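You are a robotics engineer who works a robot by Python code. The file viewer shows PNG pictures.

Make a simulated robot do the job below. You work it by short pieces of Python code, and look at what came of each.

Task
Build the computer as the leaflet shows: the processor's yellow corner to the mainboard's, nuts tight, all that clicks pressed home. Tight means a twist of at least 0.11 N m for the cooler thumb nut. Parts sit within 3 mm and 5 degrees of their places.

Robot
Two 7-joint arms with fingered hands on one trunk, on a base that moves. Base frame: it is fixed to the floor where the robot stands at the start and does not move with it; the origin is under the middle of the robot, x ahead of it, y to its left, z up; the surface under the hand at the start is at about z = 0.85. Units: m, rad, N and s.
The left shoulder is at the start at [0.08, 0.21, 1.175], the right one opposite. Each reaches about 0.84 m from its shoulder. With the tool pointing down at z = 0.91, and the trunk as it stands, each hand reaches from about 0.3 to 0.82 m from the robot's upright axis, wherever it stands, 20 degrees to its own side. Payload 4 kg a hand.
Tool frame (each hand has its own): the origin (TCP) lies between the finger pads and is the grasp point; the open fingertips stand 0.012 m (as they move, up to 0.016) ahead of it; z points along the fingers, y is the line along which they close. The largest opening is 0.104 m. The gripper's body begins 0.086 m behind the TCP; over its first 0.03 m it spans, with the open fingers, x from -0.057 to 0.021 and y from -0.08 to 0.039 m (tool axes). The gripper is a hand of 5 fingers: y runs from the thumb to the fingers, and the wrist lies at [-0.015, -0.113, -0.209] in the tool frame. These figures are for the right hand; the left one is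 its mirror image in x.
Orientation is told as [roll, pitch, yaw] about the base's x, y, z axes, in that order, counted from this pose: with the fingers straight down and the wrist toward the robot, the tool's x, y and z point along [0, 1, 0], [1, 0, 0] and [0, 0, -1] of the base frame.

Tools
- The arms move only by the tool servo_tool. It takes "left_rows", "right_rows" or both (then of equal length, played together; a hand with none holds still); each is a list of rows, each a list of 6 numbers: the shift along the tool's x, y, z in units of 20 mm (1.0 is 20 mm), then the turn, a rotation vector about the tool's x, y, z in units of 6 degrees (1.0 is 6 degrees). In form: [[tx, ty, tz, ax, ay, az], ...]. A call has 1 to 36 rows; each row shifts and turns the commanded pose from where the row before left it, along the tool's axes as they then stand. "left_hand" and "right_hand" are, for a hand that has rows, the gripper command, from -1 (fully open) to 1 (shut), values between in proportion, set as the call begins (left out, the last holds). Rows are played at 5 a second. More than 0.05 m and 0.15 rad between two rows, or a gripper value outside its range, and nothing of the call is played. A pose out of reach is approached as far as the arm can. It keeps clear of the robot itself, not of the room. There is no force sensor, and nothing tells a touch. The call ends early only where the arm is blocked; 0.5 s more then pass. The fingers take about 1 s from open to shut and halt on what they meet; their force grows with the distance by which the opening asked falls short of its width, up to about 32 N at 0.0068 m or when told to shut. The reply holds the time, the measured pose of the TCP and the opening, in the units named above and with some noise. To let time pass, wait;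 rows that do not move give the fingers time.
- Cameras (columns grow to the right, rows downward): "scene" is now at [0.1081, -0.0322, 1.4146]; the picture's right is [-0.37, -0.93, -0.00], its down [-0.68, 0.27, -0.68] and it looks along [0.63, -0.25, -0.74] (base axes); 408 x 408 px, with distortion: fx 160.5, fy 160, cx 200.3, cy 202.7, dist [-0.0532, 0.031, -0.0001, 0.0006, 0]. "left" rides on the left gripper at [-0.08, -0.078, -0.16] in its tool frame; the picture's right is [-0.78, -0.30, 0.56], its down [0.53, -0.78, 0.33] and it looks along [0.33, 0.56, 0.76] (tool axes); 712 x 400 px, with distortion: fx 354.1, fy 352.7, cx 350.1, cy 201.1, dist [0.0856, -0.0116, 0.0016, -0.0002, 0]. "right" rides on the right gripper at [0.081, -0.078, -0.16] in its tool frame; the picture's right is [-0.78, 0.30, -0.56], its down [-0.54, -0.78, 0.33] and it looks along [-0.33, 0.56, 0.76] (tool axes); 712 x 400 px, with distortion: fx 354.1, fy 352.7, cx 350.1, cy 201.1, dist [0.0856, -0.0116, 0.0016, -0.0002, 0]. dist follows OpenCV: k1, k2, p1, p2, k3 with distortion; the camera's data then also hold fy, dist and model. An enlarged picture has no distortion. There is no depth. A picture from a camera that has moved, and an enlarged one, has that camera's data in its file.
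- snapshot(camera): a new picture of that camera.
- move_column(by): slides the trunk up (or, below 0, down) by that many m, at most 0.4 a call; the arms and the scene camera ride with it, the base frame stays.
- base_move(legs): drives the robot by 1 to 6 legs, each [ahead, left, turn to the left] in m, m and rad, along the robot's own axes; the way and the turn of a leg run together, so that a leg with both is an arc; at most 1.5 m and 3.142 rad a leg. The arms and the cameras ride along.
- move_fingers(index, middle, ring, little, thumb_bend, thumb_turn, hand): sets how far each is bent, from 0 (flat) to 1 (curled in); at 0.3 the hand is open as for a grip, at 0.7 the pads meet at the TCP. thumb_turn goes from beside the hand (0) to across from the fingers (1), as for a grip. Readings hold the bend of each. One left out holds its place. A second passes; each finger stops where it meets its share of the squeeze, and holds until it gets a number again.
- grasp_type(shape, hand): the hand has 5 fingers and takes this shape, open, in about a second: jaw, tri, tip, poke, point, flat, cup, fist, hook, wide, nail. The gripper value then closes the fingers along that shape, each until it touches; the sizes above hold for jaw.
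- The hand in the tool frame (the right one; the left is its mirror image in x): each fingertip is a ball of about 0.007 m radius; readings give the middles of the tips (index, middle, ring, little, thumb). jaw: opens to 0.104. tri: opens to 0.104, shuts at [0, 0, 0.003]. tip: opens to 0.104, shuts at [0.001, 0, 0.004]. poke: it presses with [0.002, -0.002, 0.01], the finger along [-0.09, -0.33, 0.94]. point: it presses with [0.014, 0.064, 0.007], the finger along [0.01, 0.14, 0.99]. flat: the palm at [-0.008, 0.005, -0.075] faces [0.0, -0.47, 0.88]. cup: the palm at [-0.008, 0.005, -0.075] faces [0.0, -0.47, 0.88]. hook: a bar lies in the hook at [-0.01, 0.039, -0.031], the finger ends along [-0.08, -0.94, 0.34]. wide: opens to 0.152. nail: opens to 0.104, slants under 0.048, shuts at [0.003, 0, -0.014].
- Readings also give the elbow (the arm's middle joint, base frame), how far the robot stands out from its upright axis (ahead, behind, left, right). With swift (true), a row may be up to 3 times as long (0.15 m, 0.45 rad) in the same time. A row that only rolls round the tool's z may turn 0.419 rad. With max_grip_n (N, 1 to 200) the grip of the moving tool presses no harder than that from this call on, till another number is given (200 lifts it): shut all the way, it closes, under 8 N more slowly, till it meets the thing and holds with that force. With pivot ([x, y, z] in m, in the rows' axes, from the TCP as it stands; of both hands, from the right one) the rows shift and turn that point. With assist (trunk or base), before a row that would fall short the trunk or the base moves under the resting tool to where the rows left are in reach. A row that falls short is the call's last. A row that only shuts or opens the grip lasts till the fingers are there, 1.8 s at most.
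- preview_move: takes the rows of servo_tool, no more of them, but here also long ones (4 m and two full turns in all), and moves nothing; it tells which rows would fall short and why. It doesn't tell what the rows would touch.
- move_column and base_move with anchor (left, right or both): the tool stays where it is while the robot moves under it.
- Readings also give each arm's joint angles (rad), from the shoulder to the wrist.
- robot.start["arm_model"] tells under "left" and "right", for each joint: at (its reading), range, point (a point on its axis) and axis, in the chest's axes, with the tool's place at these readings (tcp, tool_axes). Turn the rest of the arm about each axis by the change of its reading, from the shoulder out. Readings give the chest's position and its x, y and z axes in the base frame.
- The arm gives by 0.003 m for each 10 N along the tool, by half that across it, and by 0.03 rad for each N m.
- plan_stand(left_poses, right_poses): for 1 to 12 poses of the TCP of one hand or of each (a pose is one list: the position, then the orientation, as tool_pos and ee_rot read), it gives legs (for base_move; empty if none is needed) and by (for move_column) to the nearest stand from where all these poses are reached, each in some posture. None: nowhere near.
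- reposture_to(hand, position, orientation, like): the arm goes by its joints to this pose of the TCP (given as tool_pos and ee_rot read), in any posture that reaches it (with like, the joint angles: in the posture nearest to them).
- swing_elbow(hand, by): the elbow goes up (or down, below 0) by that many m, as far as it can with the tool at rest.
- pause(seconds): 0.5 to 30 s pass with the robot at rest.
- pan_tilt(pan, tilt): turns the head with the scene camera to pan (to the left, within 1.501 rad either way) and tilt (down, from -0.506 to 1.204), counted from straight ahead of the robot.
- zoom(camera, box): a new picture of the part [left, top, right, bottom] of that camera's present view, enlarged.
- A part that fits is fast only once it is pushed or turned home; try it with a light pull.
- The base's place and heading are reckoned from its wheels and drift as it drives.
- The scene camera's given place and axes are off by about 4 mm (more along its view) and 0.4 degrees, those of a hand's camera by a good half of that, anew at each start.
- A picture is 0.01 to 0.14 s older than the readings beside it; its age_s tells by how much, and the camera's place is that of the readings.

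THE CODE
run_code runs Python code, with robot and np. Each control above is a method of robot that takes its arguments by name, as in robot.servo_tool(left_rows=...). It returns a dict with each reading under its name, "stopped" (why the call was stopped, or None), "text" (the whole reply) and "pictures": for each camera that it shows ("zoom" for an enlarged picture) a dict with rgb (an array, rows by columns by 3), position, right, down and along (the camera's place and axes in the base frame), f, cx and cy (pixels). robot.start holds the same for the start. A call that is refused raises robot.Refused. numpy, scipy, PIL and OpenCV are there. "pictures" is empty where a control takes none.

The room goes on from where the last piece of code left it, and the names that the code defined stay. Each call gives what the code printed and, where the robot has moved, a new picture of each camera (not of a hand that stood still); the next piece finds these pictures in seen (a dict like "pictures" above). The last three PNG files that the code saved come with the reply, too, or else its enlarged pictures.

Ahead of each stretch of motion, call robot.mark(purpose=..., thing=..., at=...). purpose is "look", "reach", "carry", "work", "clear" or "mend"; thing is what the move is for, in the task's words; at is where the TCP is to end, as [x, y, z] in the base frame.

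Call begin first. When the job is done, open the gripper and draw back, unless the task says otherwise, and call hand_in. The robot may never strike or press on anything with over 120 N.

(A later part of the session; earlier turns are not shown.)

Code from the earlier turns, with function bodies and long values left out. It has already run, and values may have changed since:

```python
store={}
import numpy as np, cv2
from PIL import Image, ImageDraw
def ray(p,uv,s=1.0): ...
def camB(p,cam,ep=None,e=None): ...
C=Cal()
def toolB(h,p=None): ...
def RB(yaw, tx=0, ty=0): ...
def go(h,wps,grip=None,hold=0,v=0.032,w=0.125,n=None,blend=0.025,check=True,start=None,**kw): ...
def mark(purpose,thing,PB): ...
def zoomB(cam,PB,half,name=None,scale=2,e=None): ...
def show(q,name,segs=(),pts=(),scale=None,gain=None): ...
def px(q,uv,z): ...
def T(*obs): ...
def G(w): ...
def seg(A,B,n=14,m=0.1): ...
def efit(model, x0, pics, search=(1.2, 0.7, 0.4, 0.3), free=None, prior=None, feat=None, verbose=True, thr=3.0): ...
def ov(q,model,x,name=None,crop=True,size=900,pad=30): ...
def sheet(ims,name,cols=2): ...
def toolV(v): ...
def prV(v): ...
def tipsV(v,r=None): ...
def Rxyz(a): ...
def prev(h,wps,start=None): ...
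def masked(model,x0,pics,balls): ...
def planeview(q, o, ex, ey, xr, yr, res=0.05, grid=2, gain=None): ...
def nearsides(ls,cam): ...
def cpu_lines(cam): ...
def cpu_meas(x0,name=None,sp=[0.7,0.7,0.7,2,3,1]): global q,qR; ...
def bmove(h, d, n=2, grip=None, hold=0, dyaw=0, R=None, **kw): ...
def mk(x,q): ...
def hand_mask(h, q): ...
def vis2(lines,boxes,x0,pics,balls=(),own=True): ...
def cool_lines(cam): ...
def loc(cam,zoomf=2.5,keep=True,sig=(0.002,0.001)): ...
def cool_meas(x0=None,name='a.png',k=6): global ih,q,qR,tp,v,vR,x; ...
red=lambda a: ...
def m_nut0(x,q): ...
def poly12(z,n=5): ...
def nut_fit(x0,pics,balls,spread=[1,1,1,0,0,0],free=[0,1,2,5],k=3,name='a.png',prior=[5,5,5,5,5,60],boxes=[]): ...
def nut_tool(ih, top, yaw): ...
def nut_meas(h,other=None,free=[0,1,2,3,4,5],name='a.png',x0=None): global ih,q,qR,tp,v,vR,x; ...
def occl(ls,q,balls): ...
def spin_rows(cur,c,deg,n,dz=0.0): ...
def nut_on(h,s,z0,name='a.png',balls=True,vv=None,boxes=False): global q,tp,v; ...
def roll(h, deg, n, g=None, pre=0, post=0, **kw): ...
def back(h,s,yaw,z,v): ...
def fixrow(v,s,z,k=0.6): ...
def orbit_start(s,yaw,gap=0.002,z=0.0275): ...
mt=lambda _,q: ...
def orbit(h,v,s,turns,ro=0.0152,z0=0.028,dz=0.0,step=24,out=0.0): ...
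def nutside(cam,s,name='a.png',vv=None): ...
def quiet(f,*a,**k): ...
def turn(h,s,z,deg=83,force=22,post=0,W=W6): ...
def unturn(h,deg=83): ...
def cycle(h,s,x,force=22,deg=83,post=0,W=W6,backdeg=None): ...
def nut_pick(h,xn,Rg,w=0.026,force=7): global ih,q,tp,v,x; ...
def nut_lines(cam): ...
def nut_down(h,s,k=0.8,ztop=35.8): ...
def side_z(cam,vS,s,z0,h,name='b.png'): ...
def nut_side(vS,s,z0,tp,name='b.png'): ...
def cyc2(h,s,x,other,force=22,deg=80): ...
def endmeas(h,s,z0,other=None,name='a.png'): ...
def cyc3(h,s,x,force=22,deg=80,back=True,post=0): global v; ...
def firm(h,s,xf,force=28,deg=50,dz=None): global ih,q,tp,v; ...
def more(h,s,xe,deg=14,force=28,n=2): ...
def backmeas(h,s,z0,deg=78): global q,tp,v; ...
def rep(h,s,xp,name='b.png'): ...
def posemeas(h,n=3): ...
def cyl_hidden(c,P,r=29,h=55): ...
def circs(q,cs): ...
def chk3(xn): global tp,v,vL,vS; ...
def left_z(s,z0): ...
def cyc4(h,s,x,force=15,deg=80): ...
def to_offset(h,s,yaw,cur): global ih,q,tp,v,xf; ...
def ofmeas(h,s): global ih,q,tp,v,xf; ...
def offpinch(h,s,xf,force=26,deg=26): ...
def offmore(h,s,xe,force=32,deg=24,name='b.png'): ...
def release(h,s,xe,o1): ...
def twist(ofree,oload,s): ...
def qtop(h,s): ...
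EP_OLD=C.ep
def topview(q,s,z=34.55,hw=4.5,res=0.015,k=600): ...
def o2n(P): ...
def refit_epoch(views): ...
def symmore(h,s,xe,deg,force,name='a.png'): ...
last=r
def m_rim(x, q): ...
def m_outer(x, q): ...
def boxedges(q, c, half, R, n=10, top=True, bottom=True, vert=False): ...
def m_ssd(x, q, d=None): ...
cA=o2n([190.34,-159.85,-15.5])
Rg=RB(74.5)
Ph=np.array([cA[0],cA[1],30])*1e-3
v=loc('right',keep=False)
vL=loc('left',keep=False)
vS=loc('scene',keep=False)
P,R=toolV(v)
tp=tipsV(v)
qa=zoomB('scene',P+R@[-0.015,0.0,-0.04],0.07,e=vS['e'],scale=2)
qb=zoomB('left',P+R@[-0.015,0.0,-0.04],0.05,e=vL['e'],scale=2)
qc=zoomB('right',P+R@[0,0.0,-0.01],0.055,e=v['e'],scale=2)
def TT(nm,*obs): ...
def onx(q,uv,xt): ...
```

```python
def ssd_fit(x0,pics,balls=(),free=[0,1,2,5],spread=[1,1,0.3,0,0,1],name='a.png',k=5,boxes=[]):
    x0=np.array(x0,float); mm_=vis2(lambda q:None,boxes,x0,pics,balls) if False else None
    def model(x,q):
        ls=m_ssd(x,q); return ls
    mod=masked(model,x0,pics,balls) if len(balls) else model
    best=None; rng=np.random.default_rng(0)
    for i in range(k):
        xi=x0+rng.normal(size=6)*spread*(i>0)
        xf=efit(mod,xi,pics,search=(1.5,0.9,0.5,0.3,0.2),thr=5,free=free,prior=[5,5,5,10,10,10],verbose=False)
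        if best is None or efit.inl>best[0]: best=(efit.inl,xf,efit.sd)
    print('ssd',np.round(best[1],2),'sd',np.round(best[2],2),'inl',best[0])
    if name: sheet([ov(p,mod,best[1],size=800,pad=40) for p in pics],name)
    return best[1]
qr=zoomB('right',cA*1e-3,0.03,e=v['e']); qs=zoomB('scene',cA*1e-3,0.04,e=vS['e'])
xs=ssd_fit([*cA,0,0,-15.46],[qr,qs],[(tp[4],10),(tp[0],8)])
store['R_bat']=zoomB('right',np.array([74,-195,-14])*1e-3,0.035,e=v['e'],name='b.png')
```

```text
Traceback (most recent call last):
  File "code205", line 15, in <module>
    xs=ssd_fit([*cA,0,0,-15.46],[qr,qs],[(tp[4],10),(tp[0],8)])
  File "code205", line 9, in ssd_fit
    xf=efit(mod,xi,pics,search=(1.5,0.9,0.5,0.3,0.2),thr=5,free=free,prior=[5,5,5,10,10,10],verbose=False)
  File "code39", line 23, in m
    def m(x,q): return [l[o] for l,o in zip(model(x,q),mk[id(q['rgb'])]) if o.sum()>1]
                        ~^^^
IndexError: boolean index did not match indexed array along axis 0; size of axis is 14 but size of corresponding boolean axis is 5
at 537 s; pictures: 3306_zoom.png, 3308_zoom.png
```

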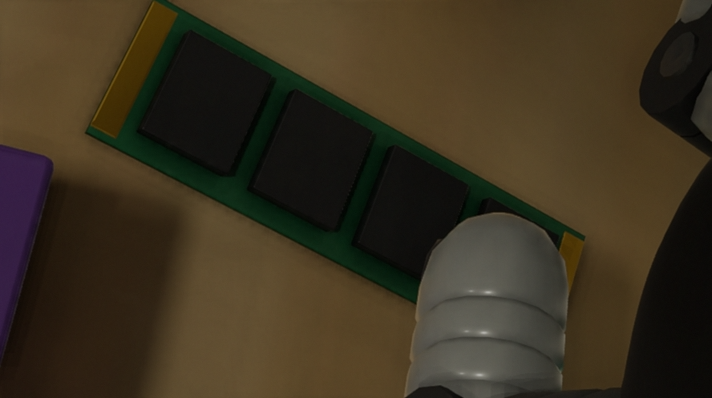

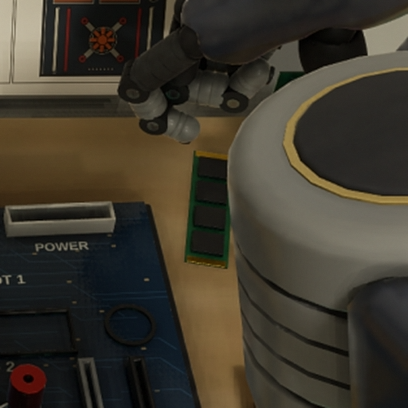

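```python
def all_edges(c,h,step=3.0,m=0.08):
    c=np.array(c,float); h=np.array(h,float); out=[]
    for ax in range(3):
        o=[i for i in range(3) if i!=ax]
        if h[ax]<1.4: continue
        for s1 in (1,-1):
            for s2 in (1,-1):
                a=c.copy(); a[o[0]]+=s1*h[o[0]]; a[o[1]]+=s2*h[o[1]]; b=a.copy(); a[ax]-=h[ax]; b[ax]+=h[ax]
                out.append(seg(a,b,int(np.clip(2*h[ax]/step,4,24)),max(m,0.6/h[ax]/2)))
    return out
def ray_box(Pn,cam,c,h,shrink=0.04):
    d=cam-Pn; lo=np.array(c)-np.array(h)+shrink; hi=np.array(c)+np.array(h)-shrink
    with np.errstate(divide='ignore',invalid='ignore'):
        t1=(lo-Pn)/d; t2=(hi-Pn)/d
    tn=np.minimum(t1,t2).max(1); tf=np.maximum(t1,t2).min(1); return (tn<tf)&(tf>1e-5)&(tn<1)
def ray_caps(Pw,cam,caps):
    hid=np.zeros(len(Pw),bool); d=cam-Pw; Ln=np.linalg.norm(d,axis=1,keepdims=True); d=d/Ln
    for A,B,r_ in caps:
        for t in np.linspace(0,1,max(2,int(np.linalg.norm(B-A)/(0.5*r_))+1)):
            c=A+(B-A)*t; w=c-Pw; a=np.clip((w*d).sum(1,keepdims=True),0,Ln); hid|=np.linalg.norm(w-a*d,axis=1)<r_
    return hid
def hand_caps(h,PR,r=None,pad=1.0):
    # capsules (mm, board frame) of a hand, from its fingertip readings
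    r=r or last; ft=np.array(r[h+'_fingertips'])*1e3; sg=1 if h=='right' else -1; ft=ft*[sg,1,1]; caps=[]
    MCP=np.array([[11.3,29.4,-80.3],[-10.9,33.1,-81.1],[-30,29,-82],[-48.7,20.5,-83.3]]); LL=[(45,26,17),(50,29.5,17.5),(46,28,17),(38,23,16)]
    nail=r[h+'_shape']=='nail' and ft[0,2]<-6
    for i in range(4):
        tip=ft[i]; l1,l2,l3=LL[i]
        if tip[2]<-35: a3=np.radians(-150)
        elif nail and i==0: a3=np.radians(-75)
        else: a3=np.radians(np.interp(tip[1],[5,60],[-42,12]))
        dip=tip-l3*np.array([0,np.sin(a3),np.cos(a3)]); w=(dip-MCP[i])[1:]; Dn=min(np.linalg.norm(w),l1+l2-0.01)
        a1=np.arctan2(w[0],w[1])+np.arccos(np.clip((l1*l1+Dn*Dn-l2*l2)/(2*l1*Dn),-1,1))
        pip=MCP[i]+np.array([(tip[0]-MCP[i][0])*0.6,l1*np.sin(a1),l1*np.cos(a1)])
        caps+=[(tip,dip,7.3),(dip,pip,7.8),(pip,MCP[i],9)]
    tip=ft[4]; a3=np.radians(76 if nail else np.interp(tip[1],[-60,-8],[-5,38])); ip=tip-23*np.array([0,np.sin(a3),np.cos(a3)])
    cmc=np.array([3,-25,-95.]); w=(ip-cmc)[1:]; Dn=min(np.linalg.norm(w),78.9); a1=np.arctan2(w[0],w[1])-np.arccos(np.clip((47**2+Dn*Dn-32**2)/(2*47*Dn),-1,1))
    mcp=cmc+np.array([(tip[0]-3)*0.7,47*np.sin(a1),47*np.cos(a1)])
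    caps+=[(tip,ip,8.5),(ip,mcp,9.5),(mcp,mcp*0.7+cmc*0.3,12),(mcp*0.65+cmc*0.35,cmc,17)]
    for xx in (10,-8,-26,-42): caps.append((np.array([xx,22,-88.]),np.array([xx*0.6-6,-45,-140.]),15))
    P,R=PR; return [(P*1e3+R@(a*[sg,1,1]),P*1e3+R@(b*[sg,1,1]),r_+pad) for a,b,r_ in caps]
def rigid(boxes,x0,pics,caps=(),world=(),extra=None,step=3.0,skip=None):
    x0=np.array(x0,float); R=Rxyz(x0[3:6]); vis={}
    for q in pics:
        cam=q['position']*1e3; cl=(cam-x0[:3])@R; ls=[]
        cand=[l for c,h in boxes for l in all_edges(c,h,step)]+(extra(cl) if extra else [])
        for l in cand:
            if skip and skip(l): continue
            hid=np.zeros(len(l),bool); Pw=l@R.T+x0[:3]
            for c,h in boxes: hid|=ray_box(l,cl,c,h)
            for c,h in world: hid|=ray_box(Pw,cam,c,h,-0.3)
            if len(caps): hid|=ray_caps(Pw,cam,caps)
            if (~hid).sum()>1: ls.append(l[~hid])
        vis[id(q['rgb'])]=ls
    def model(x,q):
        R=Rxyz(x[3:6]); return [l@R.T+x[:3] for l in vis[id(q['rgb'])]]
    return model
def rfit(boxes,x0,pics,caps=(),world=(),free=[0,1,2,3,4,5],spread=[1,1,0.5,1,1,1],k=5,name='a.png',search=(1.5,0.9,0.5,0.3,0.2),prior=[5,5,5,10,10,10],extra=None,step=3.0,skip=None,thr=5,size=800,feat=None):
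    x0=np.array(x0,float); rng=np.random.default_rng(0); msk=np.zeros(6); msk[free]=1; best=None
    for it in range(2):
        xb=x0 if best is None else best[1]; mod=rigid(boxes,xb,pics,caps,world,extra,step,skip); best=None
        for i in range(k if it==0 else 2):
            xi=xb+rng.normal(size=6)*spread*msk*(i>0)*(1 if it==0 else 0.3)
            xf=efit(mod,xi,pics,search=search if it==0 else search[1:],thr=thr,free=free,prior=prior,verbose=False,feat=feat)
            if best is None or efit.inl>best[0]: best=(efit.inl,xf,efit.sd)
    n=sum(len(l) for p in pics for l in mod(best[1],p))
    print('fit',np.round(best[1],2),'sd',np.round(best[2],2),'inl',best[0],'of',n)
    if name: sheet([ov(p,mod,best[1],size=size,pad=40) for p in pics if mod(best[1],p)],name)
    return best[1]
SSD=[((0,0,0.5),(40,11,0.5))]+[((k*18,0,2.2),(7,8,1.2)) for k in (-1.5,-0.5,0.5,1.5)]
caps=hand_caps('right',toolV(v))
for a,b,r_ in caps[:12]+caps[12:15]: print(((a-P*1e3)@R).round(0),((b-P*1e3)@R).round(0),end=' | ')
xs=rfit(SSD,[*cA,0,0,-15.46],[qr,qs],caps,free=[0,1,2,5])
store['R_bat']=zoomB('right',np.array([74,-195,-14])*1e-3,0.035,e=v['e'],name='b.png')
```

```text
[  2.  23. -14.] [  2.  40. -18.] | [  2.  40. -18.] [  6.  52. -41.] | [  6.  52. -41.] [ 11.  29. -80.] | [ -9.  -4. -48.] [ -9.   5. -32.] | [ -9.   5. -32.] [-10.  34. -31.] | [-10.  34. -31.] [-11.  33. -81.] | [-25.  -7. -56.] [-26.   1. -41.] | [-26.   1. -41.] [-27.  29. -36.] | [-27.  29. -36.] [-30.  29. -82.] | [-37.  -8. -62.] [-37.  -0. -48.] | [-37.  -0. -48.] [-42.  23. -45.] | [-42.  23. -45.] [-49.  21. -83.] | [  1. -24. -15.] [  1. -46. -21.] | [  1. -46. -21.] [  2. -45. -53.] | [  2. -45. -53.] [  2. -39. -65.] | fit [ 178.85 -160.7   -15.94    0.      0.    -15.26] sd [0.03 0.02 0.07 0.03] inl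 304 of 348
at 537 s; pictures: a.png, b.png
```

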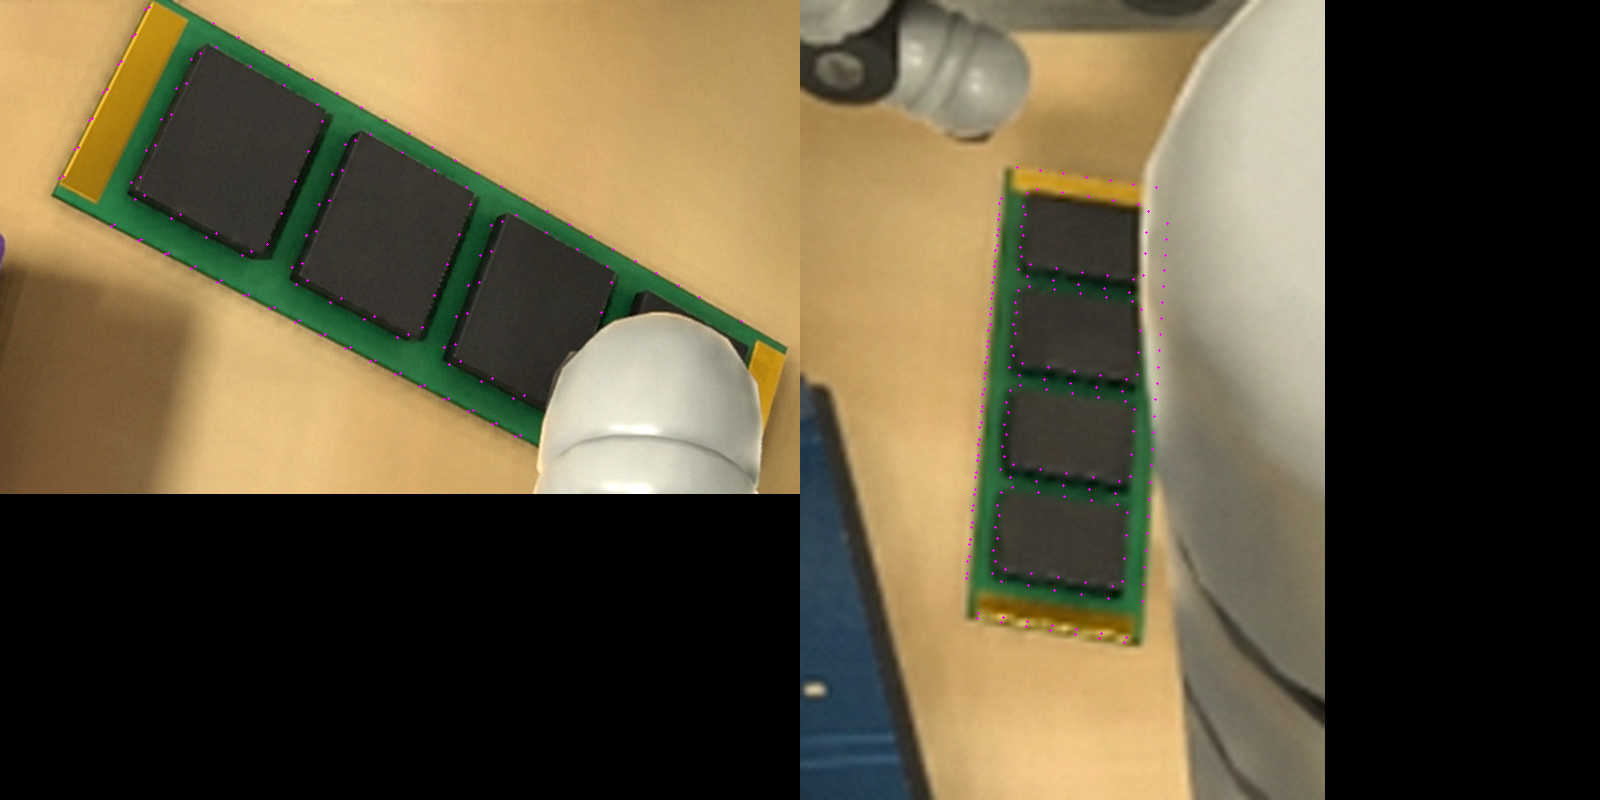

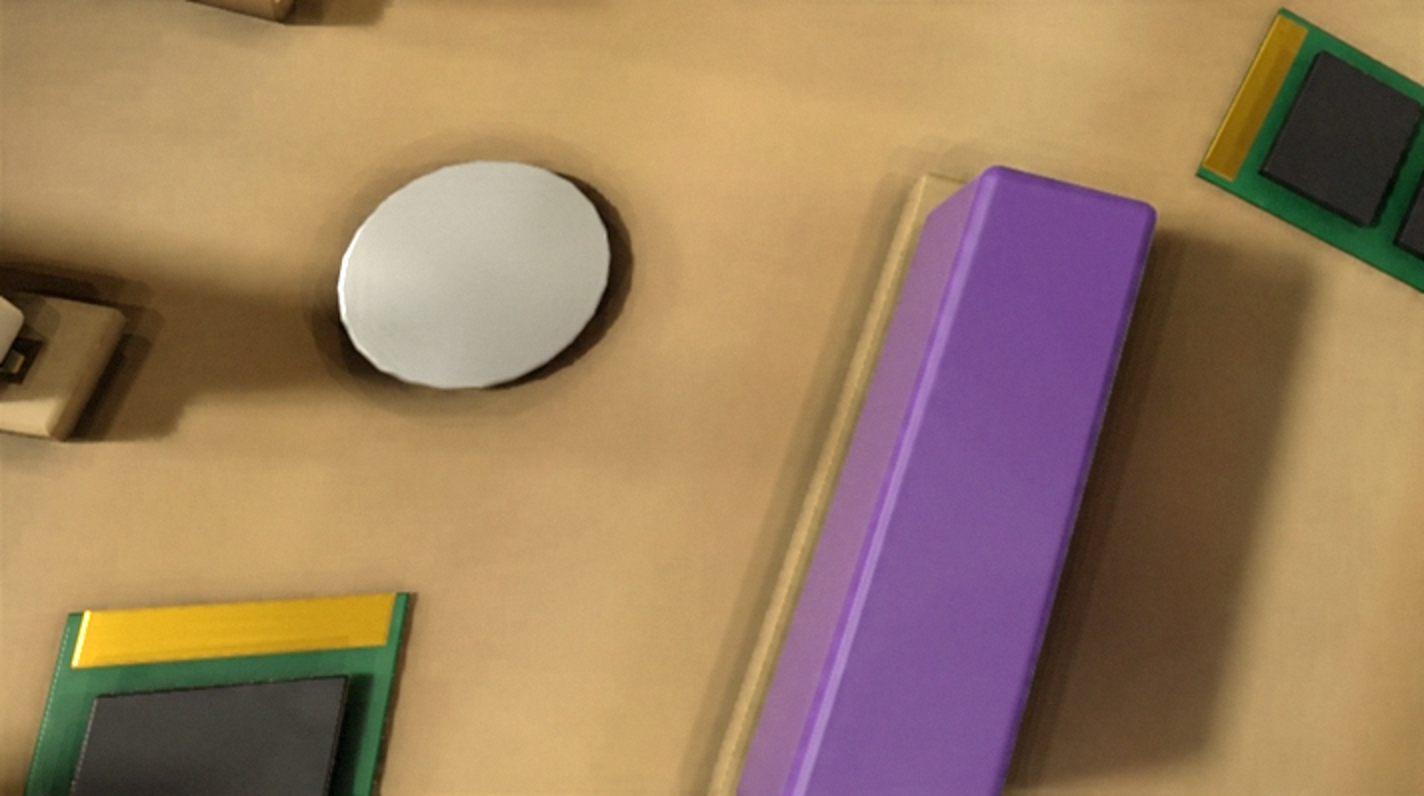

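```python
import inspect
import types
L=[]
for n,f in list(globals().items()):
    if isinstance(f,types.FunctionType):
        try: L.append(n+str(inspect.signature(f)))
        except: pass
s='; '.join(L)
print(s[:5500])
```

```text
zs(cam, box, name=None, scale=2); keep(name, p); camR(p); ray(p, uv, s=1.0); proj(p, P); onz(p, uv, z, s=1.0); tri(*obs); least_squares(fun, x0, jac='2-point', bounds=(-inf, inf), method='trf', ftol=1e-08, xtol=1e-08, gtol=1e-08, x_scale=None, loss='linear', f_scale=1.0, diff_step=None, tr_solver=None, tr_options=None, jac_sparsity=None, max_nfev=None, verbose=0, args=(), kwargs=None, callback=None, workers=None); rpy2R(rpy); R2rpy(R); Rz(a); fk(hand, q, full=False); rotvec(R); ik(hand, P, R, q0, it=80, margin=0.03); ortho(p, z, org, yaw, xr, yr, res); yaw_range(hand, Pc, q0, step=10, tilt=None); full(cam); pads(p, zplane); grab(cam, corners, zplane, zoomf=2.5); backp(pos, R, xy, z); Rv(v); corr(p, cam); Bpose(ep=None); toB(P, ep=None); fromB(P, ep=None); camB(p, cam, ep=None, e=None); match(v, search=0.015, gate=0.0009); addnew(v); ba(sig_t=0.0005, sig_r=0.0015, verbose=True, fixL=False); reinit(); note_pair(r); mount(h); tool_of(p, h); tool(h); toolB(h, p=None); RB(yaw, tx=0, ty=0); pr(h, p=None); rows_from(poses); path(wps, v=0.032, w=0.125, blend=0.025, n=None, vend=None); brief(r, h); play(h, rows, grip=None, other=None, **kw); go(h, wps, grip=None, hold=0, v=0.032, w=0.125, n=None, blend=0.025, check=True, start=None, **kw); mark(purpose, thing, PB); look(cam, zoomf=2.5, refit=True, verbose=True); zoomB(cam, PB, half, name=None, scale=2, e=None); show(q, name, segs=(), pts=(), scale=None, gain=None); orthoB(q, z, xr, yr, res, grid=0.01, gain=None); px(q, uv, z); T(*obs); B0(name, cam, s); G(w); reg(p, v, s=2); tiles(v); seg(A, B, n=14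, m=0.1); rect(cx, cy, z, lx, ly, yaw=0, n=14, m=0.1); circ(c, r, R=array([[1., 0., 0.],
       [0., 1., 0.],
       [0., 0., 1.]]), n=40, a0=0, a1=6.283185307179586); cylsil(q, c, r, z0, z1, ax=array([0., 0., 1.]), n=12); nearside(q, c, r, near=True, span=75, n=20, R=array([[1., 0., 0.],
       [0., 1., 0.],
       [0., 0., 1.]])); efit(model, x0, pics, search=(1.2, 0.7, 0.4, 0.3), free=None, prior=None, feat=None, verbose=True, thr=3.0); ov(q, model, x, name=None, crop=True, size=900, pad=30); sheet(ims, name, cols=2); best_tile(v, Pmm); m_studs(x, q); m_sock(x, q); m_cpu(x, q); redetect(v); green(a); m1(x, q); tipsB(h, r=None); sph(q, c, r, n=40); mt(_, q); toolV(v); prV(v); tipsV(v, r=None); f(h, p=None); grip(h, g, n=None, rows=1); Rxyz(a); place(ls, x); m_cpu6(x, q); inhand(v, x); predict(v, ih); tool_for(ih, x); pih(ih); prev(h, wps, start=None); tmove(h, d, rv=(0, 0, 0), n=4, grip=None, hold=0, **kw); nov(h); yel(a); m_tri(x, q); occl(ls, q, balls); masked(model, x0, pics, balls); m_cpuT(x, q); gy(a); mm(x, q); mfit(model, x0, pics, spread, k=12, seed=0, **kw); m_cpuL(x, q); meas(h, model, x0, spread, feat, half=0.04, k=6, balls=((0, 8.5), (1, 8.5), (4, 10)), prior=[5, 5, 5, 20, 20, 10], thr=8, name='a.png', search=(2, 1.2, 0.7, 0.4, 0.3), ih=None, free=None, extra=None); camat(h, P, R); planeview(q, o, ex, ey, xr, yr, res=0.05, grid=2, gain=None); side(h='left', cam='right', vv=None, name='a.png', xr=(-40, 40), yr=(-12, 26), half=0.03, res=0.055, dz=0.008); cpu_meas(x0, name=None, sp=[0.7, 0.7, 0.7, 2, 3, 1]); hidden(P, cam, boxes); vis_model(lines, boxes, x0, pics, balls=(), sel=None); farside(ls, cam); nearsides(ls, cam); cpu_lines(cam); bmove(h, d, n=2, grip=None, hold=0, dyaw=0, R=None, **kw); cool_lines(cam); mk(x, q); hand_mask(h, q); vis2(lines, boxes, x0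, pics, balls=(), own=True); cool_meas(x0=None, name='a.png', k=6); loc(cam, zoomf=2.5, keep=True, sig=(0.002, 0.001)); red(a); m_nut0(x, q); poly12(z, n=5); nut_lines(cam); nut_fit(x0, pics, balls, spread=[1, 1, 1, 0, 0, 0], free=[0, 1, 2, 5], k=3, name='a.png', prior=[5, 5, 5, 5, 5, 60], boxes=[]); nut_tool(ih, top, yaw); nut_meas(h, other=None, free=[0, 1, 2, 3, 4, 5], name='a.png', x0=None); spin_rows(cur, c, deg, n, dz=0.0); nut_on(h, s, z0, name='a.png', balls=True, vv=None, boxes=False); roll(h, deg, n, g=None, pre=0, post=0, **kw); back(h, s, yaw, z, v); fixrow(v, s, z, k=0.6); turn(h, s, z, deg=83, force=22, post=0, W=[0.11, 0.195, 0.195, 0.195, 0.195, 0.11]); unturn(h, deg=83); orbit_start(s, yaw, gap=0.002, z=0.0275); orbit(h, v, s, turns, ro=0.0152, z0=0.028, dz=0.0, step=24, out=0.0); nutside(cam, s, name='a.png', vv=None); quiet(f, *a, **k); cycle(h, s, x, force=22, deg=83, post=0, W=[0.11, 0.195, 0.195, 0.195, 0.195, 0.11], backdeg=None); nut_pick(h, xn, Rg, w=0.026, force=7); _nl(cam); nut_down(h, s, k=0.8, ztop=35.8); side_z(cam, vS, s, z0, h, name='b.png'); nut_side(vS, s, z0, tp, name='b.png'); cyc2(h, s, x, other, force=22, deg=80); endmeas(h, s, z0, other=None, name='a.png'); cyc3(h, s, x, force=22, deg=80, back=True, post=0); firm(h, s, xf, force=28, deg=50, dz=None); more(h, s, xe, deg=14, force=28, n=2); backmeas(h, s, z0, deg=78); rep(h, s, xp, name='b.png'); posemeas(h, n=3); cyl_hidden(c, P, r=29, h=55); circs(q, cs); chk3(xn); cyc4(h, s, x, force=15, deg=80); left_z(s, z0); to_offset(h, s, yaw, cur); ofmeas(h, s); offpinch(h, s, xf, force=26, deg=26); offmore(h, s, xe, force=32, deg=24, name='b.png'); release(h, s, xe, o1); topview(q, s, z=34.55, hw=4.5, res=0.015, k=600); twist(ofree, oload, s); qtop(h, s); o2n(P); refit_epoch(views); symmore(h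, s, xe, deg, force, name='a.png'); m_rim(x, q); m_outer(x, q); boxedges(q, c, half, R, n=10, top=True, bottom=True, vert=False); m_ssd(x, q, d=None); TT(nm, *obs); onx(q, uv, xt); ssd_fit(x0, pics, balls=(), free=[0, 1, 2, 5], spread=[1, 1, 0.3, 0, 0, 1], name='a.png', k=5, boxes=[]); all_edges(c, h, step=3.0, m=0.08); ray_box(
at 537 s; pictures: none, as the robot has not moved
```

```python
print(s[5500:])
print(SSD, xs)
prV(v); print(tipsV(v))
```

```text
Pn, cam, c, h, shrink=0.04); ray_caps(Pw, cam, caps); hand_caps(h, PR, r=None, pad=1.0); rigid(boxes, x0, pics, caps=(), world=(), extra=None, step=3.0, skip=None); rfit(boxes, x0, pics, caps=(), world=(), free=[0, 1, 2, 3, 4, 5], spread=[1, 1, 0.5, 1, 1, 1], k=5, name='a.png', search=(1.5, 0.9, 0.5, 0.3, 0.2), prior=[5, 5, 5, 10, 10, 10], extra=None, step=3.0, skip=None, thr=5, size=800, feat=None)
[((0, 0, 0.5), (40, 11, 0.5)), ((-27.0, 0, 2.2), (7, 8, 1.2)), ((-9.0, 0, 2.2), (7, 8, 1.2)), ((9.0, 0, 2.2), (7, 8, 1.2)), ((27.0, 0, 2.2), (7, 8, 1.2))] [ 178.848  -160.6958  -15.941     0.        0.      -15.2627]
right by pads: B mm [ 176.58 -159.75   30.1 ] rpy [ 0.08  0.22 74.21]
[[ 180.9602 -136.618    43.9188]
 [ 184.429  -166.047    77.6056]
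 [ 199.2626 -173.5359   85.9943]
 [ 210.4555 -177.7179   91.981 ]
 [ 168.8038 -182.5385   45.196 ]]
at 537 s; pictures: none, as the robot has not moved
```

```python
for c in ['scene','left','right']:
    r=robot.snapshot(camera=c)
    Image.fromarray(r['pictures'][c]['rgb']).resize((r['pictures'][c]['rgb'].shape[1]*2,r['pictures'][c]['rgb'].shape[0]*2),Image.LANCZOS).save(c+'.png')
print(last['text'][:2500])
```

```text
t: 537.1
left_tool_pos: [0.6416, -0.0833, 0.9758]
left_ee_rot: [0.002, -0.521, -1.862]
left_gripper_width: 0.1016
left_shape: jaw
left_bend: [0.31, 0.3, 0.3, 0.31, 0.3, 0.97]
left_fingertips: [[-0.0064, 0.0595, 0.0019], [0.0111, 0.0585, 0.0038], [0.028, 0.0602, -0.0001], [0.0426, 0.0573, -0.0192], [-0.0003, -0.0585, 0.0013]]
left_joint angles: [-0.232, 1.592, 2.086, 1.154, -1.049, -2.014, -2.403]
left_elbow: [0.4863, -0.0421, 1.2403]
right_tool_pos: [0.6381, -0.43, 0.9084]
right_ee_rot: [0.0, 0.005, 1.023]
right_gripper_width: 0.0313
right_shape: nail
right_bend: [0.7, 0.93, 0.95, 0.96, 0.5, 1.0]
right_fingertips: [[0.0021, 0.0234, -0.0139], [-0.0092, -0.0041, -0.0475], [-0.0255, -0.0073, -0.0559], [-0.0374, -0.0083, -0.0619], [0.0013, -0.0241, -0.015]]
right_joint angles: [-0.14, 1.306, 1.368, 0.635, -0.634, -1.648, -1.841]
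right_elbow: [0.3958, -0.3052, 1.1422]
right joints allow a turn about the tool's z of: [3.142, -0.349]
trunk travel left (down, up): [-0.6, 0.24]
robot x, y, heading: [0.0979, -0.0479, -0.327]
stands out: [0.699, 0.27, 0.391, 0.367]
chest position: [0.1042, -0.0455, 1.2264]
chest axes: [[0.9475, -0.3198, -0.0037], [0.3198, 0.9475, 0.0001], [0.0035, -0.0013, 1.0]]
head pan, tilt: [-0.002, 0.901]
at 537 s; pictures: scene.png, left.png, right.png
```

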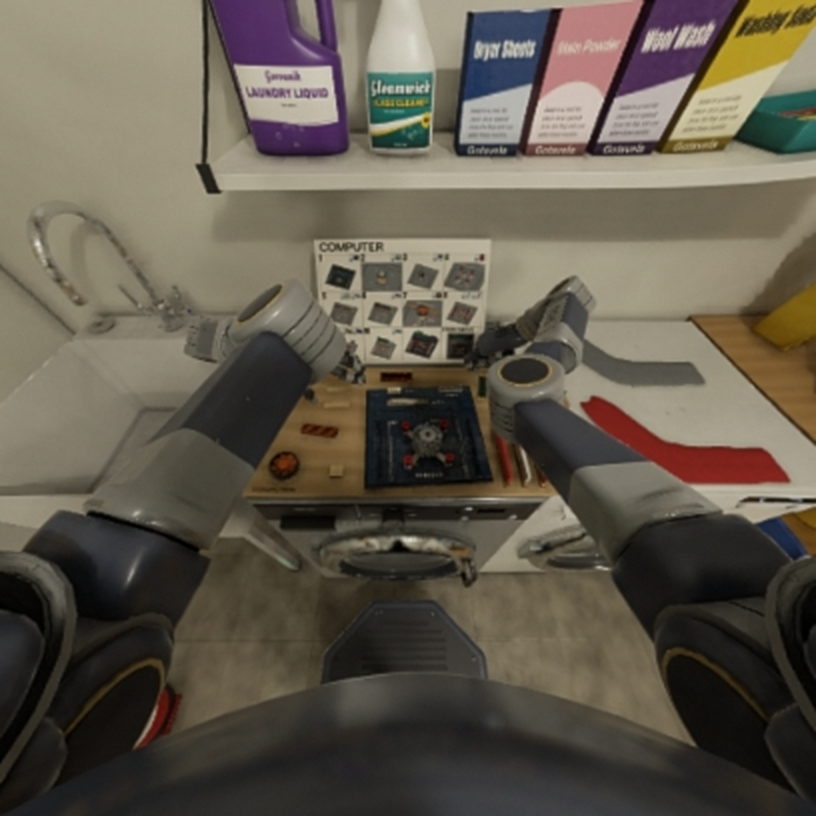

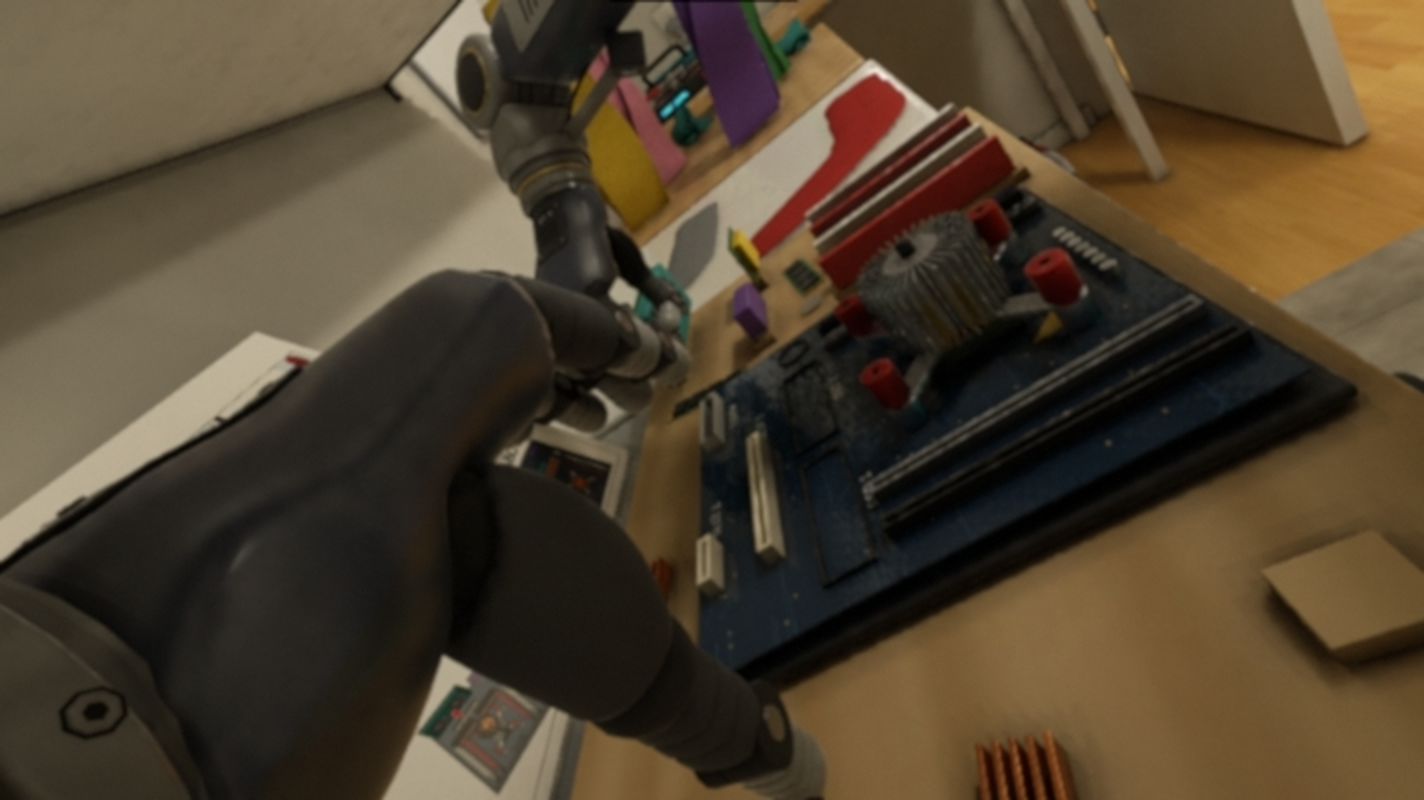

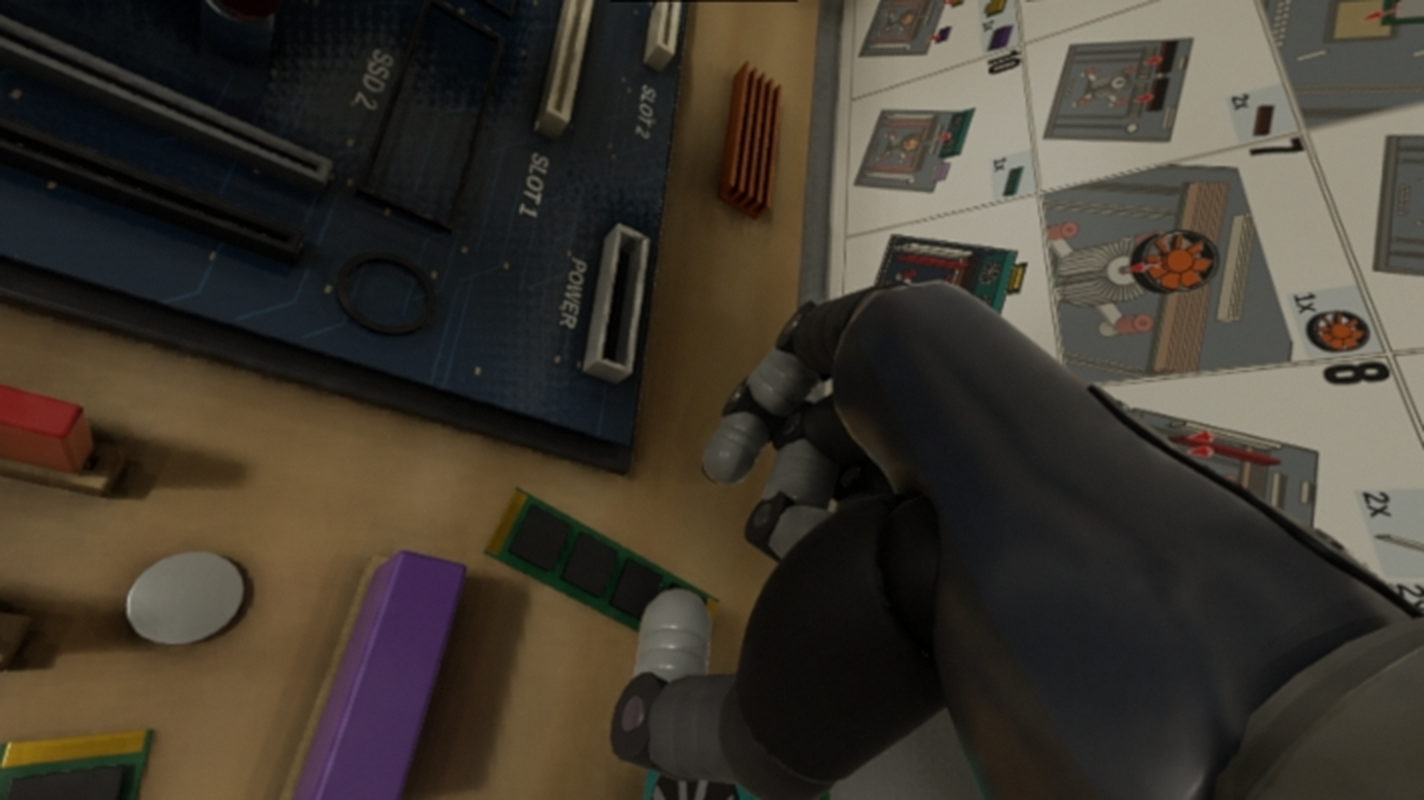

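```python
v=loc('right'); prV(v)
qR=camB(v['full'],'right',v['ep'],v['e'])
for nm,uv,z in [('board corner top',(633/2,444/2),0),('board corner bottom',(629/2,473/2),-0.0159),('plug top1',(402/2,550/2),0.0195),('plug top2',(466/2,565/2),0.0195)]:
    print(nm,px(qR,uv,z))
print(o2n([203.5,-191,0]),o2n([218,-186,0]),o2n([218,-334.5,0]),o2n([137,-175,0]))
def ob(x0,x1,y0,y1,z0,z1,old=False):
    c=np.array([(x0+x1)/2,(y0+y1)/2,(z0+z1)/2]); h=np.abs([(x1-x0)/2,(y1-y0)/2,(z1-z0)/2])
    if old: c=np.r_[np.array(o2n(c))[:2],c[2]]
    return [c,h,-2.83 if old else 0.0]
WORLD={'board':ob(-105,171,-122,122,-16,0),'gpu':ob(203.5,219,-334.5,-186,-16,56,True),'plug':ob(123,137,-225,-175,-16,19.5,True),'plugholder':ob(119,141,-225,-175,-16,-6,True),
 'card':ob(122,131.5,-331,-271,-16,36.3,True),'slot1':ob(120,127.6,-17,77.4,0,11),'slot2':ob(155.8,163.7,44.2,75.3,0,11),'power':ob(149,162,-95,-45,0,13),'cooler':ob(-27.5,27.5,-27.5,27.5,0,54.3)}
for i,y in enumerate([-165,-200,-237,-272]): WORLD['ram%d'%(i+1)]=ob(-70,65,y-3.5,y+3.5,-16,22,True)
for y in (74,98,-74,-98): WORLD['rs%d'%y]=ob(-69.4,69.4,y-3.5,y+3.5,0,7.1)
for sx in (1,-1):
    for sy in (1,-1): WORLD['nut%d%d'%(sx,sy)]=ob(sx*40-8,sx*40+8,sy*40-8,sy*40+8,0,34.5)
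def boxdist(P,b):
    c,h,yaw=b; Q=(P-c)@Rxyz([0,0,yaw]); d=np.abs(Q)-h
    return np.linalg.norm(np.maximum(d,0),axis=-1)+np.minimum(d.max(-1),0)
CAPN=[f+s for f in ('idx','mid','ring','lit') for s in ('_tip','_mid','_prox')]+['th_tip','th_mid','th_prox','th_base','palm0','palm1','palm2','palm3']
def clear(h,PR,r=None,skip=(),lim=12,W=None):
    caps=hand_caps(h,PR,r,pad=0); out=[]
    for nm,b in (W or WORLD).items():
        if nm in skip: continue
        best=(1e9,'')
        for (a,b_,rr),cn in zip(caps,CAPN):
            d=boxdist(a+np.linspace(0,1,12)[:,None]*(b_-a),b).min()-rr
            if d<best[0]: best=(d,cn)
        if best[0]<lim: out.append('%s:%s %.1f'%(nm,best[1],best[0]))
    return out
Rg=RB(74.74); Pg=np.array([178.6,-160.7,-21.5])-Rg@[1.7,-0.35,0]
print(Pg, clear('right',(Pg*1e-3,Rg),lim=20))
print(toolV(v)[0]*1e3-toolB('right')[0]*1e3)
```

```text
right pads 19 rms 0.90 e [ 0.42 -0.74  1.38  2.05  3.31 -0.12]
right by pads: B mm [ 176.57 -159.76   30.11] rpy [ 0.08  0.22 74.2 ]
board corner top [ 0.0706 -0.0858  0.    ]
board corner bottom [ 0.0707 -0.0805 -0.0159]
plug top1 [ 0.0559 -0.1219  0.0195]
plug top2 [ 0.0614 -0.1212  0.0195]
[ 188.585  -191.9028   -0.0025] [ 203.3141 -187.6246   -0.0029] [ 195.9837 -335.9436   -0.0038] [ 122.9559 -172.6396   -0.0005]
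[ 180.3322 -160.8098  -21.5   ] ['board:idx_tip 9.8', 'gpu:th_base 2.4']
[ 2.462  -2.7829  0.0504]
at 537 s; pictures: 3316_zoom.png, 3317_zoom.png, 3318_zoom.png
```

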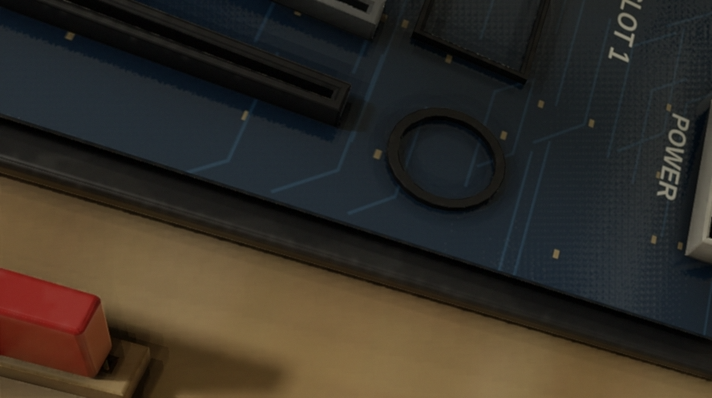

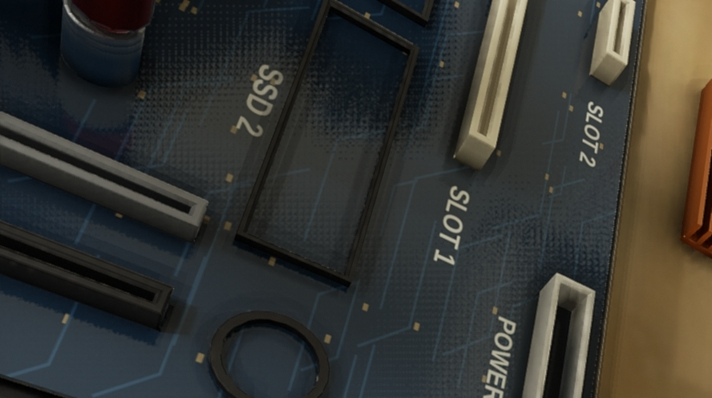

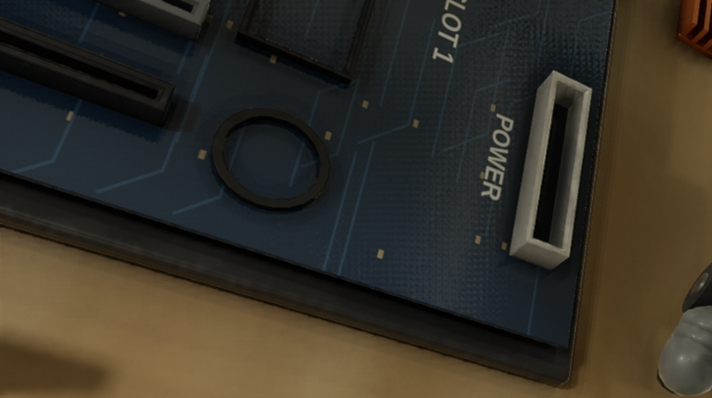

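```python
print(px(qR,(633,444),0),px(qR,(629,473),-0.0159))
Pg=np.array([178.6,-160.7,-21.6])+Rg@[4-1.7,0.35,0]
print(Pg, clear('right',(Pg*1e-3,Rg),lim=20))
mark('reach','SSD',Pg*1e-3)
r=go('right',[((Pg+[0,0,22])*1e-3,Rg),(Pg*1e-3,Rg)],start=toolV(v),v=0.012,blend=0.015)
v=loc('right'); prV(v); print(tipsV(v)[[0,4]])
qa=zoomB('right',np.array([175,-160,-14])*1e-3,0.05,None,2,e=v['e'])
Image.fromarray(v['full']['rgb']).resize((1424,800),Image.LANCZOS).save('b.png'); show(qa,'a.png')
```

```text
[ 0.1726 -0.121   0.    ] [ 0.1803 -0.1245 -0.0159]
[ 176.4732 -159.757   -21.6   ] ['board:idx_tip 5.8', 'gpu:lit_tip 4.4', 'power:idx_prox 18.0']
t 538.6 stopped None right w 0.0312 q [-0.077, 1.244, 1.414, 0.504, -0.642, -1.536, -1.871] elbowB [-0.096 -0.12   0.246]
right B mm [ 173.24 -158.21  -19.76] rpy [ 0.2  -0.4  74.71]
right pads 11 rms 0.88 e [-0.77 -2.    0.84  2.76  2.36  0.47]
right by pads: B mm [ 176.16 -160.06  -19.64] rpy [ 0.3  -0.32 74.68]
[[ 180.369  -137.0264   -5.5963]
 [ 168.598  -183.0574   -4.7642]]
at 539 s; pictures: scene, right, b.png, a.png
```

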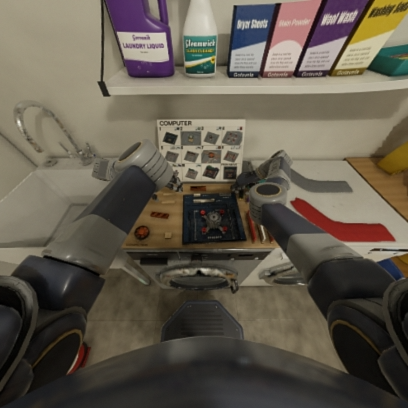

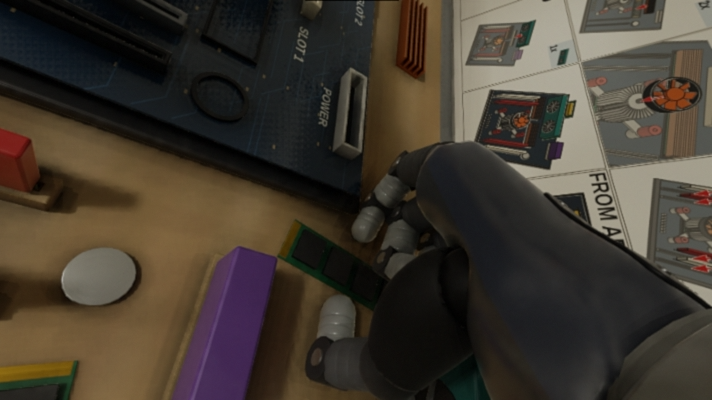

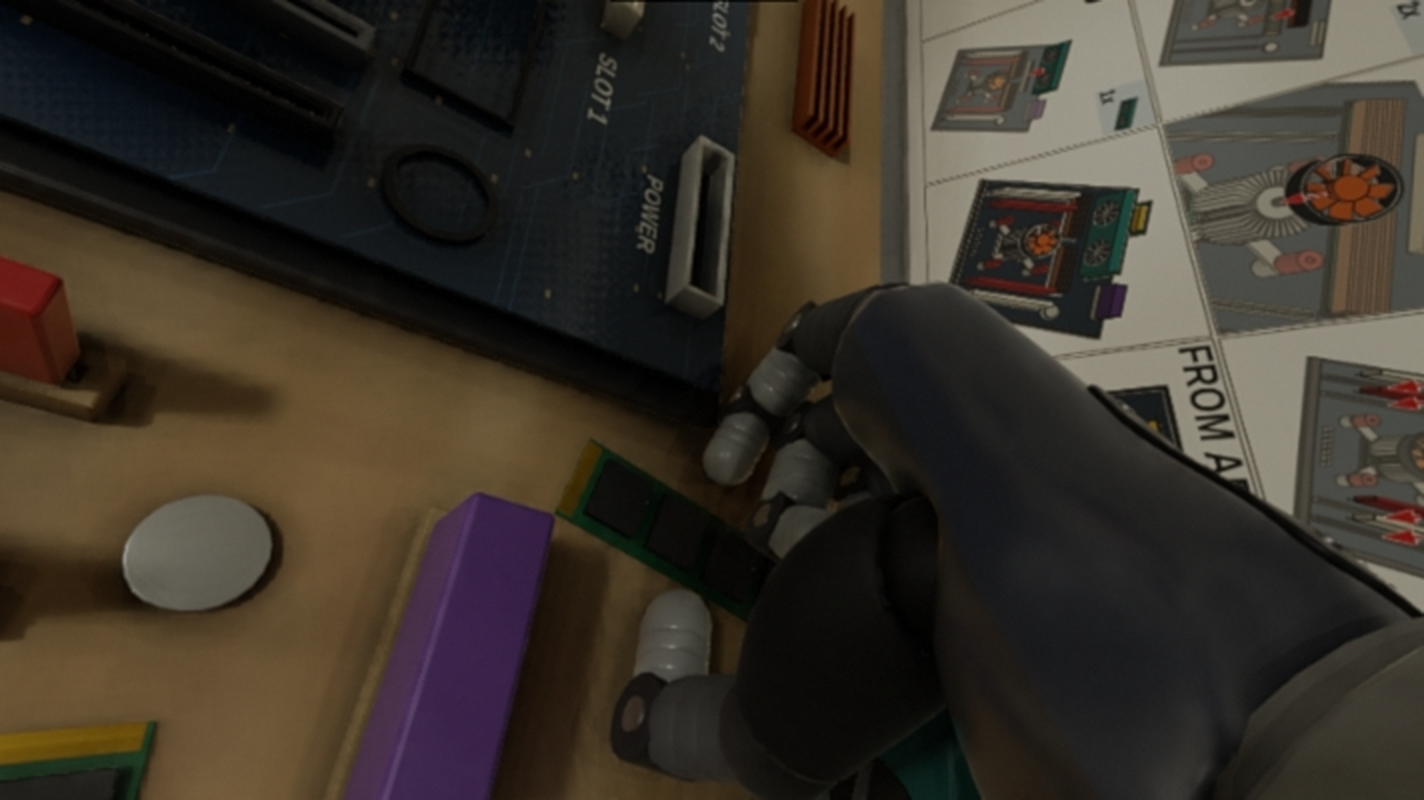

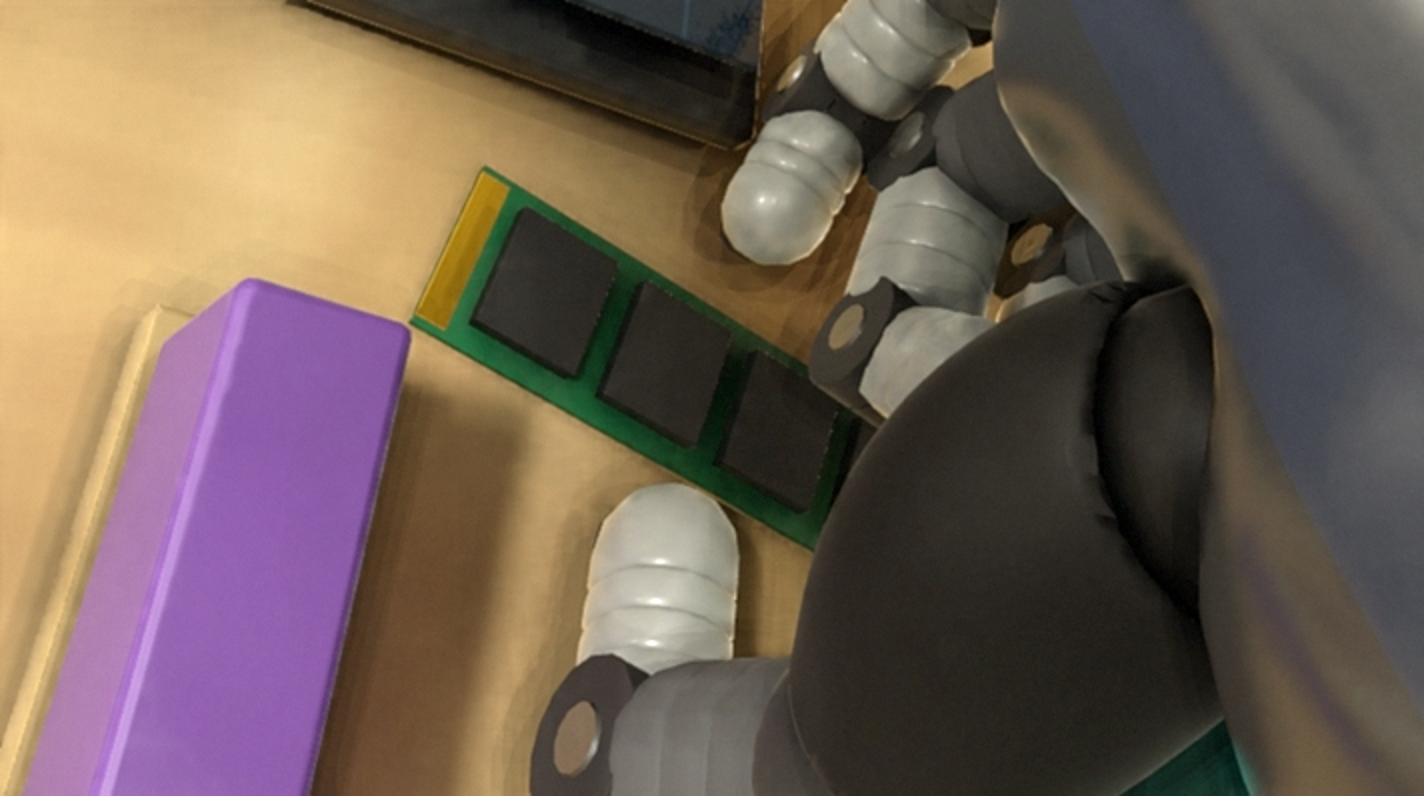

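```python
vL=loc('left')
q1=zoomB('left',np.array([185,-165,5])*1e-3,0.06,None,2,e=vL['e']); show(q1,'a.png',gain=1.6)
vS=loc('scene')
q2=zoomB('scene',np.array([195,-175,20])*1e-3,0.08,None,2,e=vS['e']); show(q2,'b.png',gain=1.8)
print(last['right_fingertips'],last['right_bend'])
```

```text
left pads 21 rms 1.34 e [ 0.7  -1.3   1.81  0.15  1.29  0.69]
scene pads 41 rms 0.33 e [ 0.63 -0.2   0.65  0.08 -0.65  1.56]
[[0.0021, 0.0234, -0.0139], [-0.0092, -0.0041, -0.0475], [-0.0255, -0.0073, -0.0559], [-0.0374, -0.0083, -0.0619], [0.0013, -0.0241, -0.015]] [0.7, 0.93, 0.95, 0.96, 0.5, 1.0]
at 539 s; pictures: a.png, b.png
```

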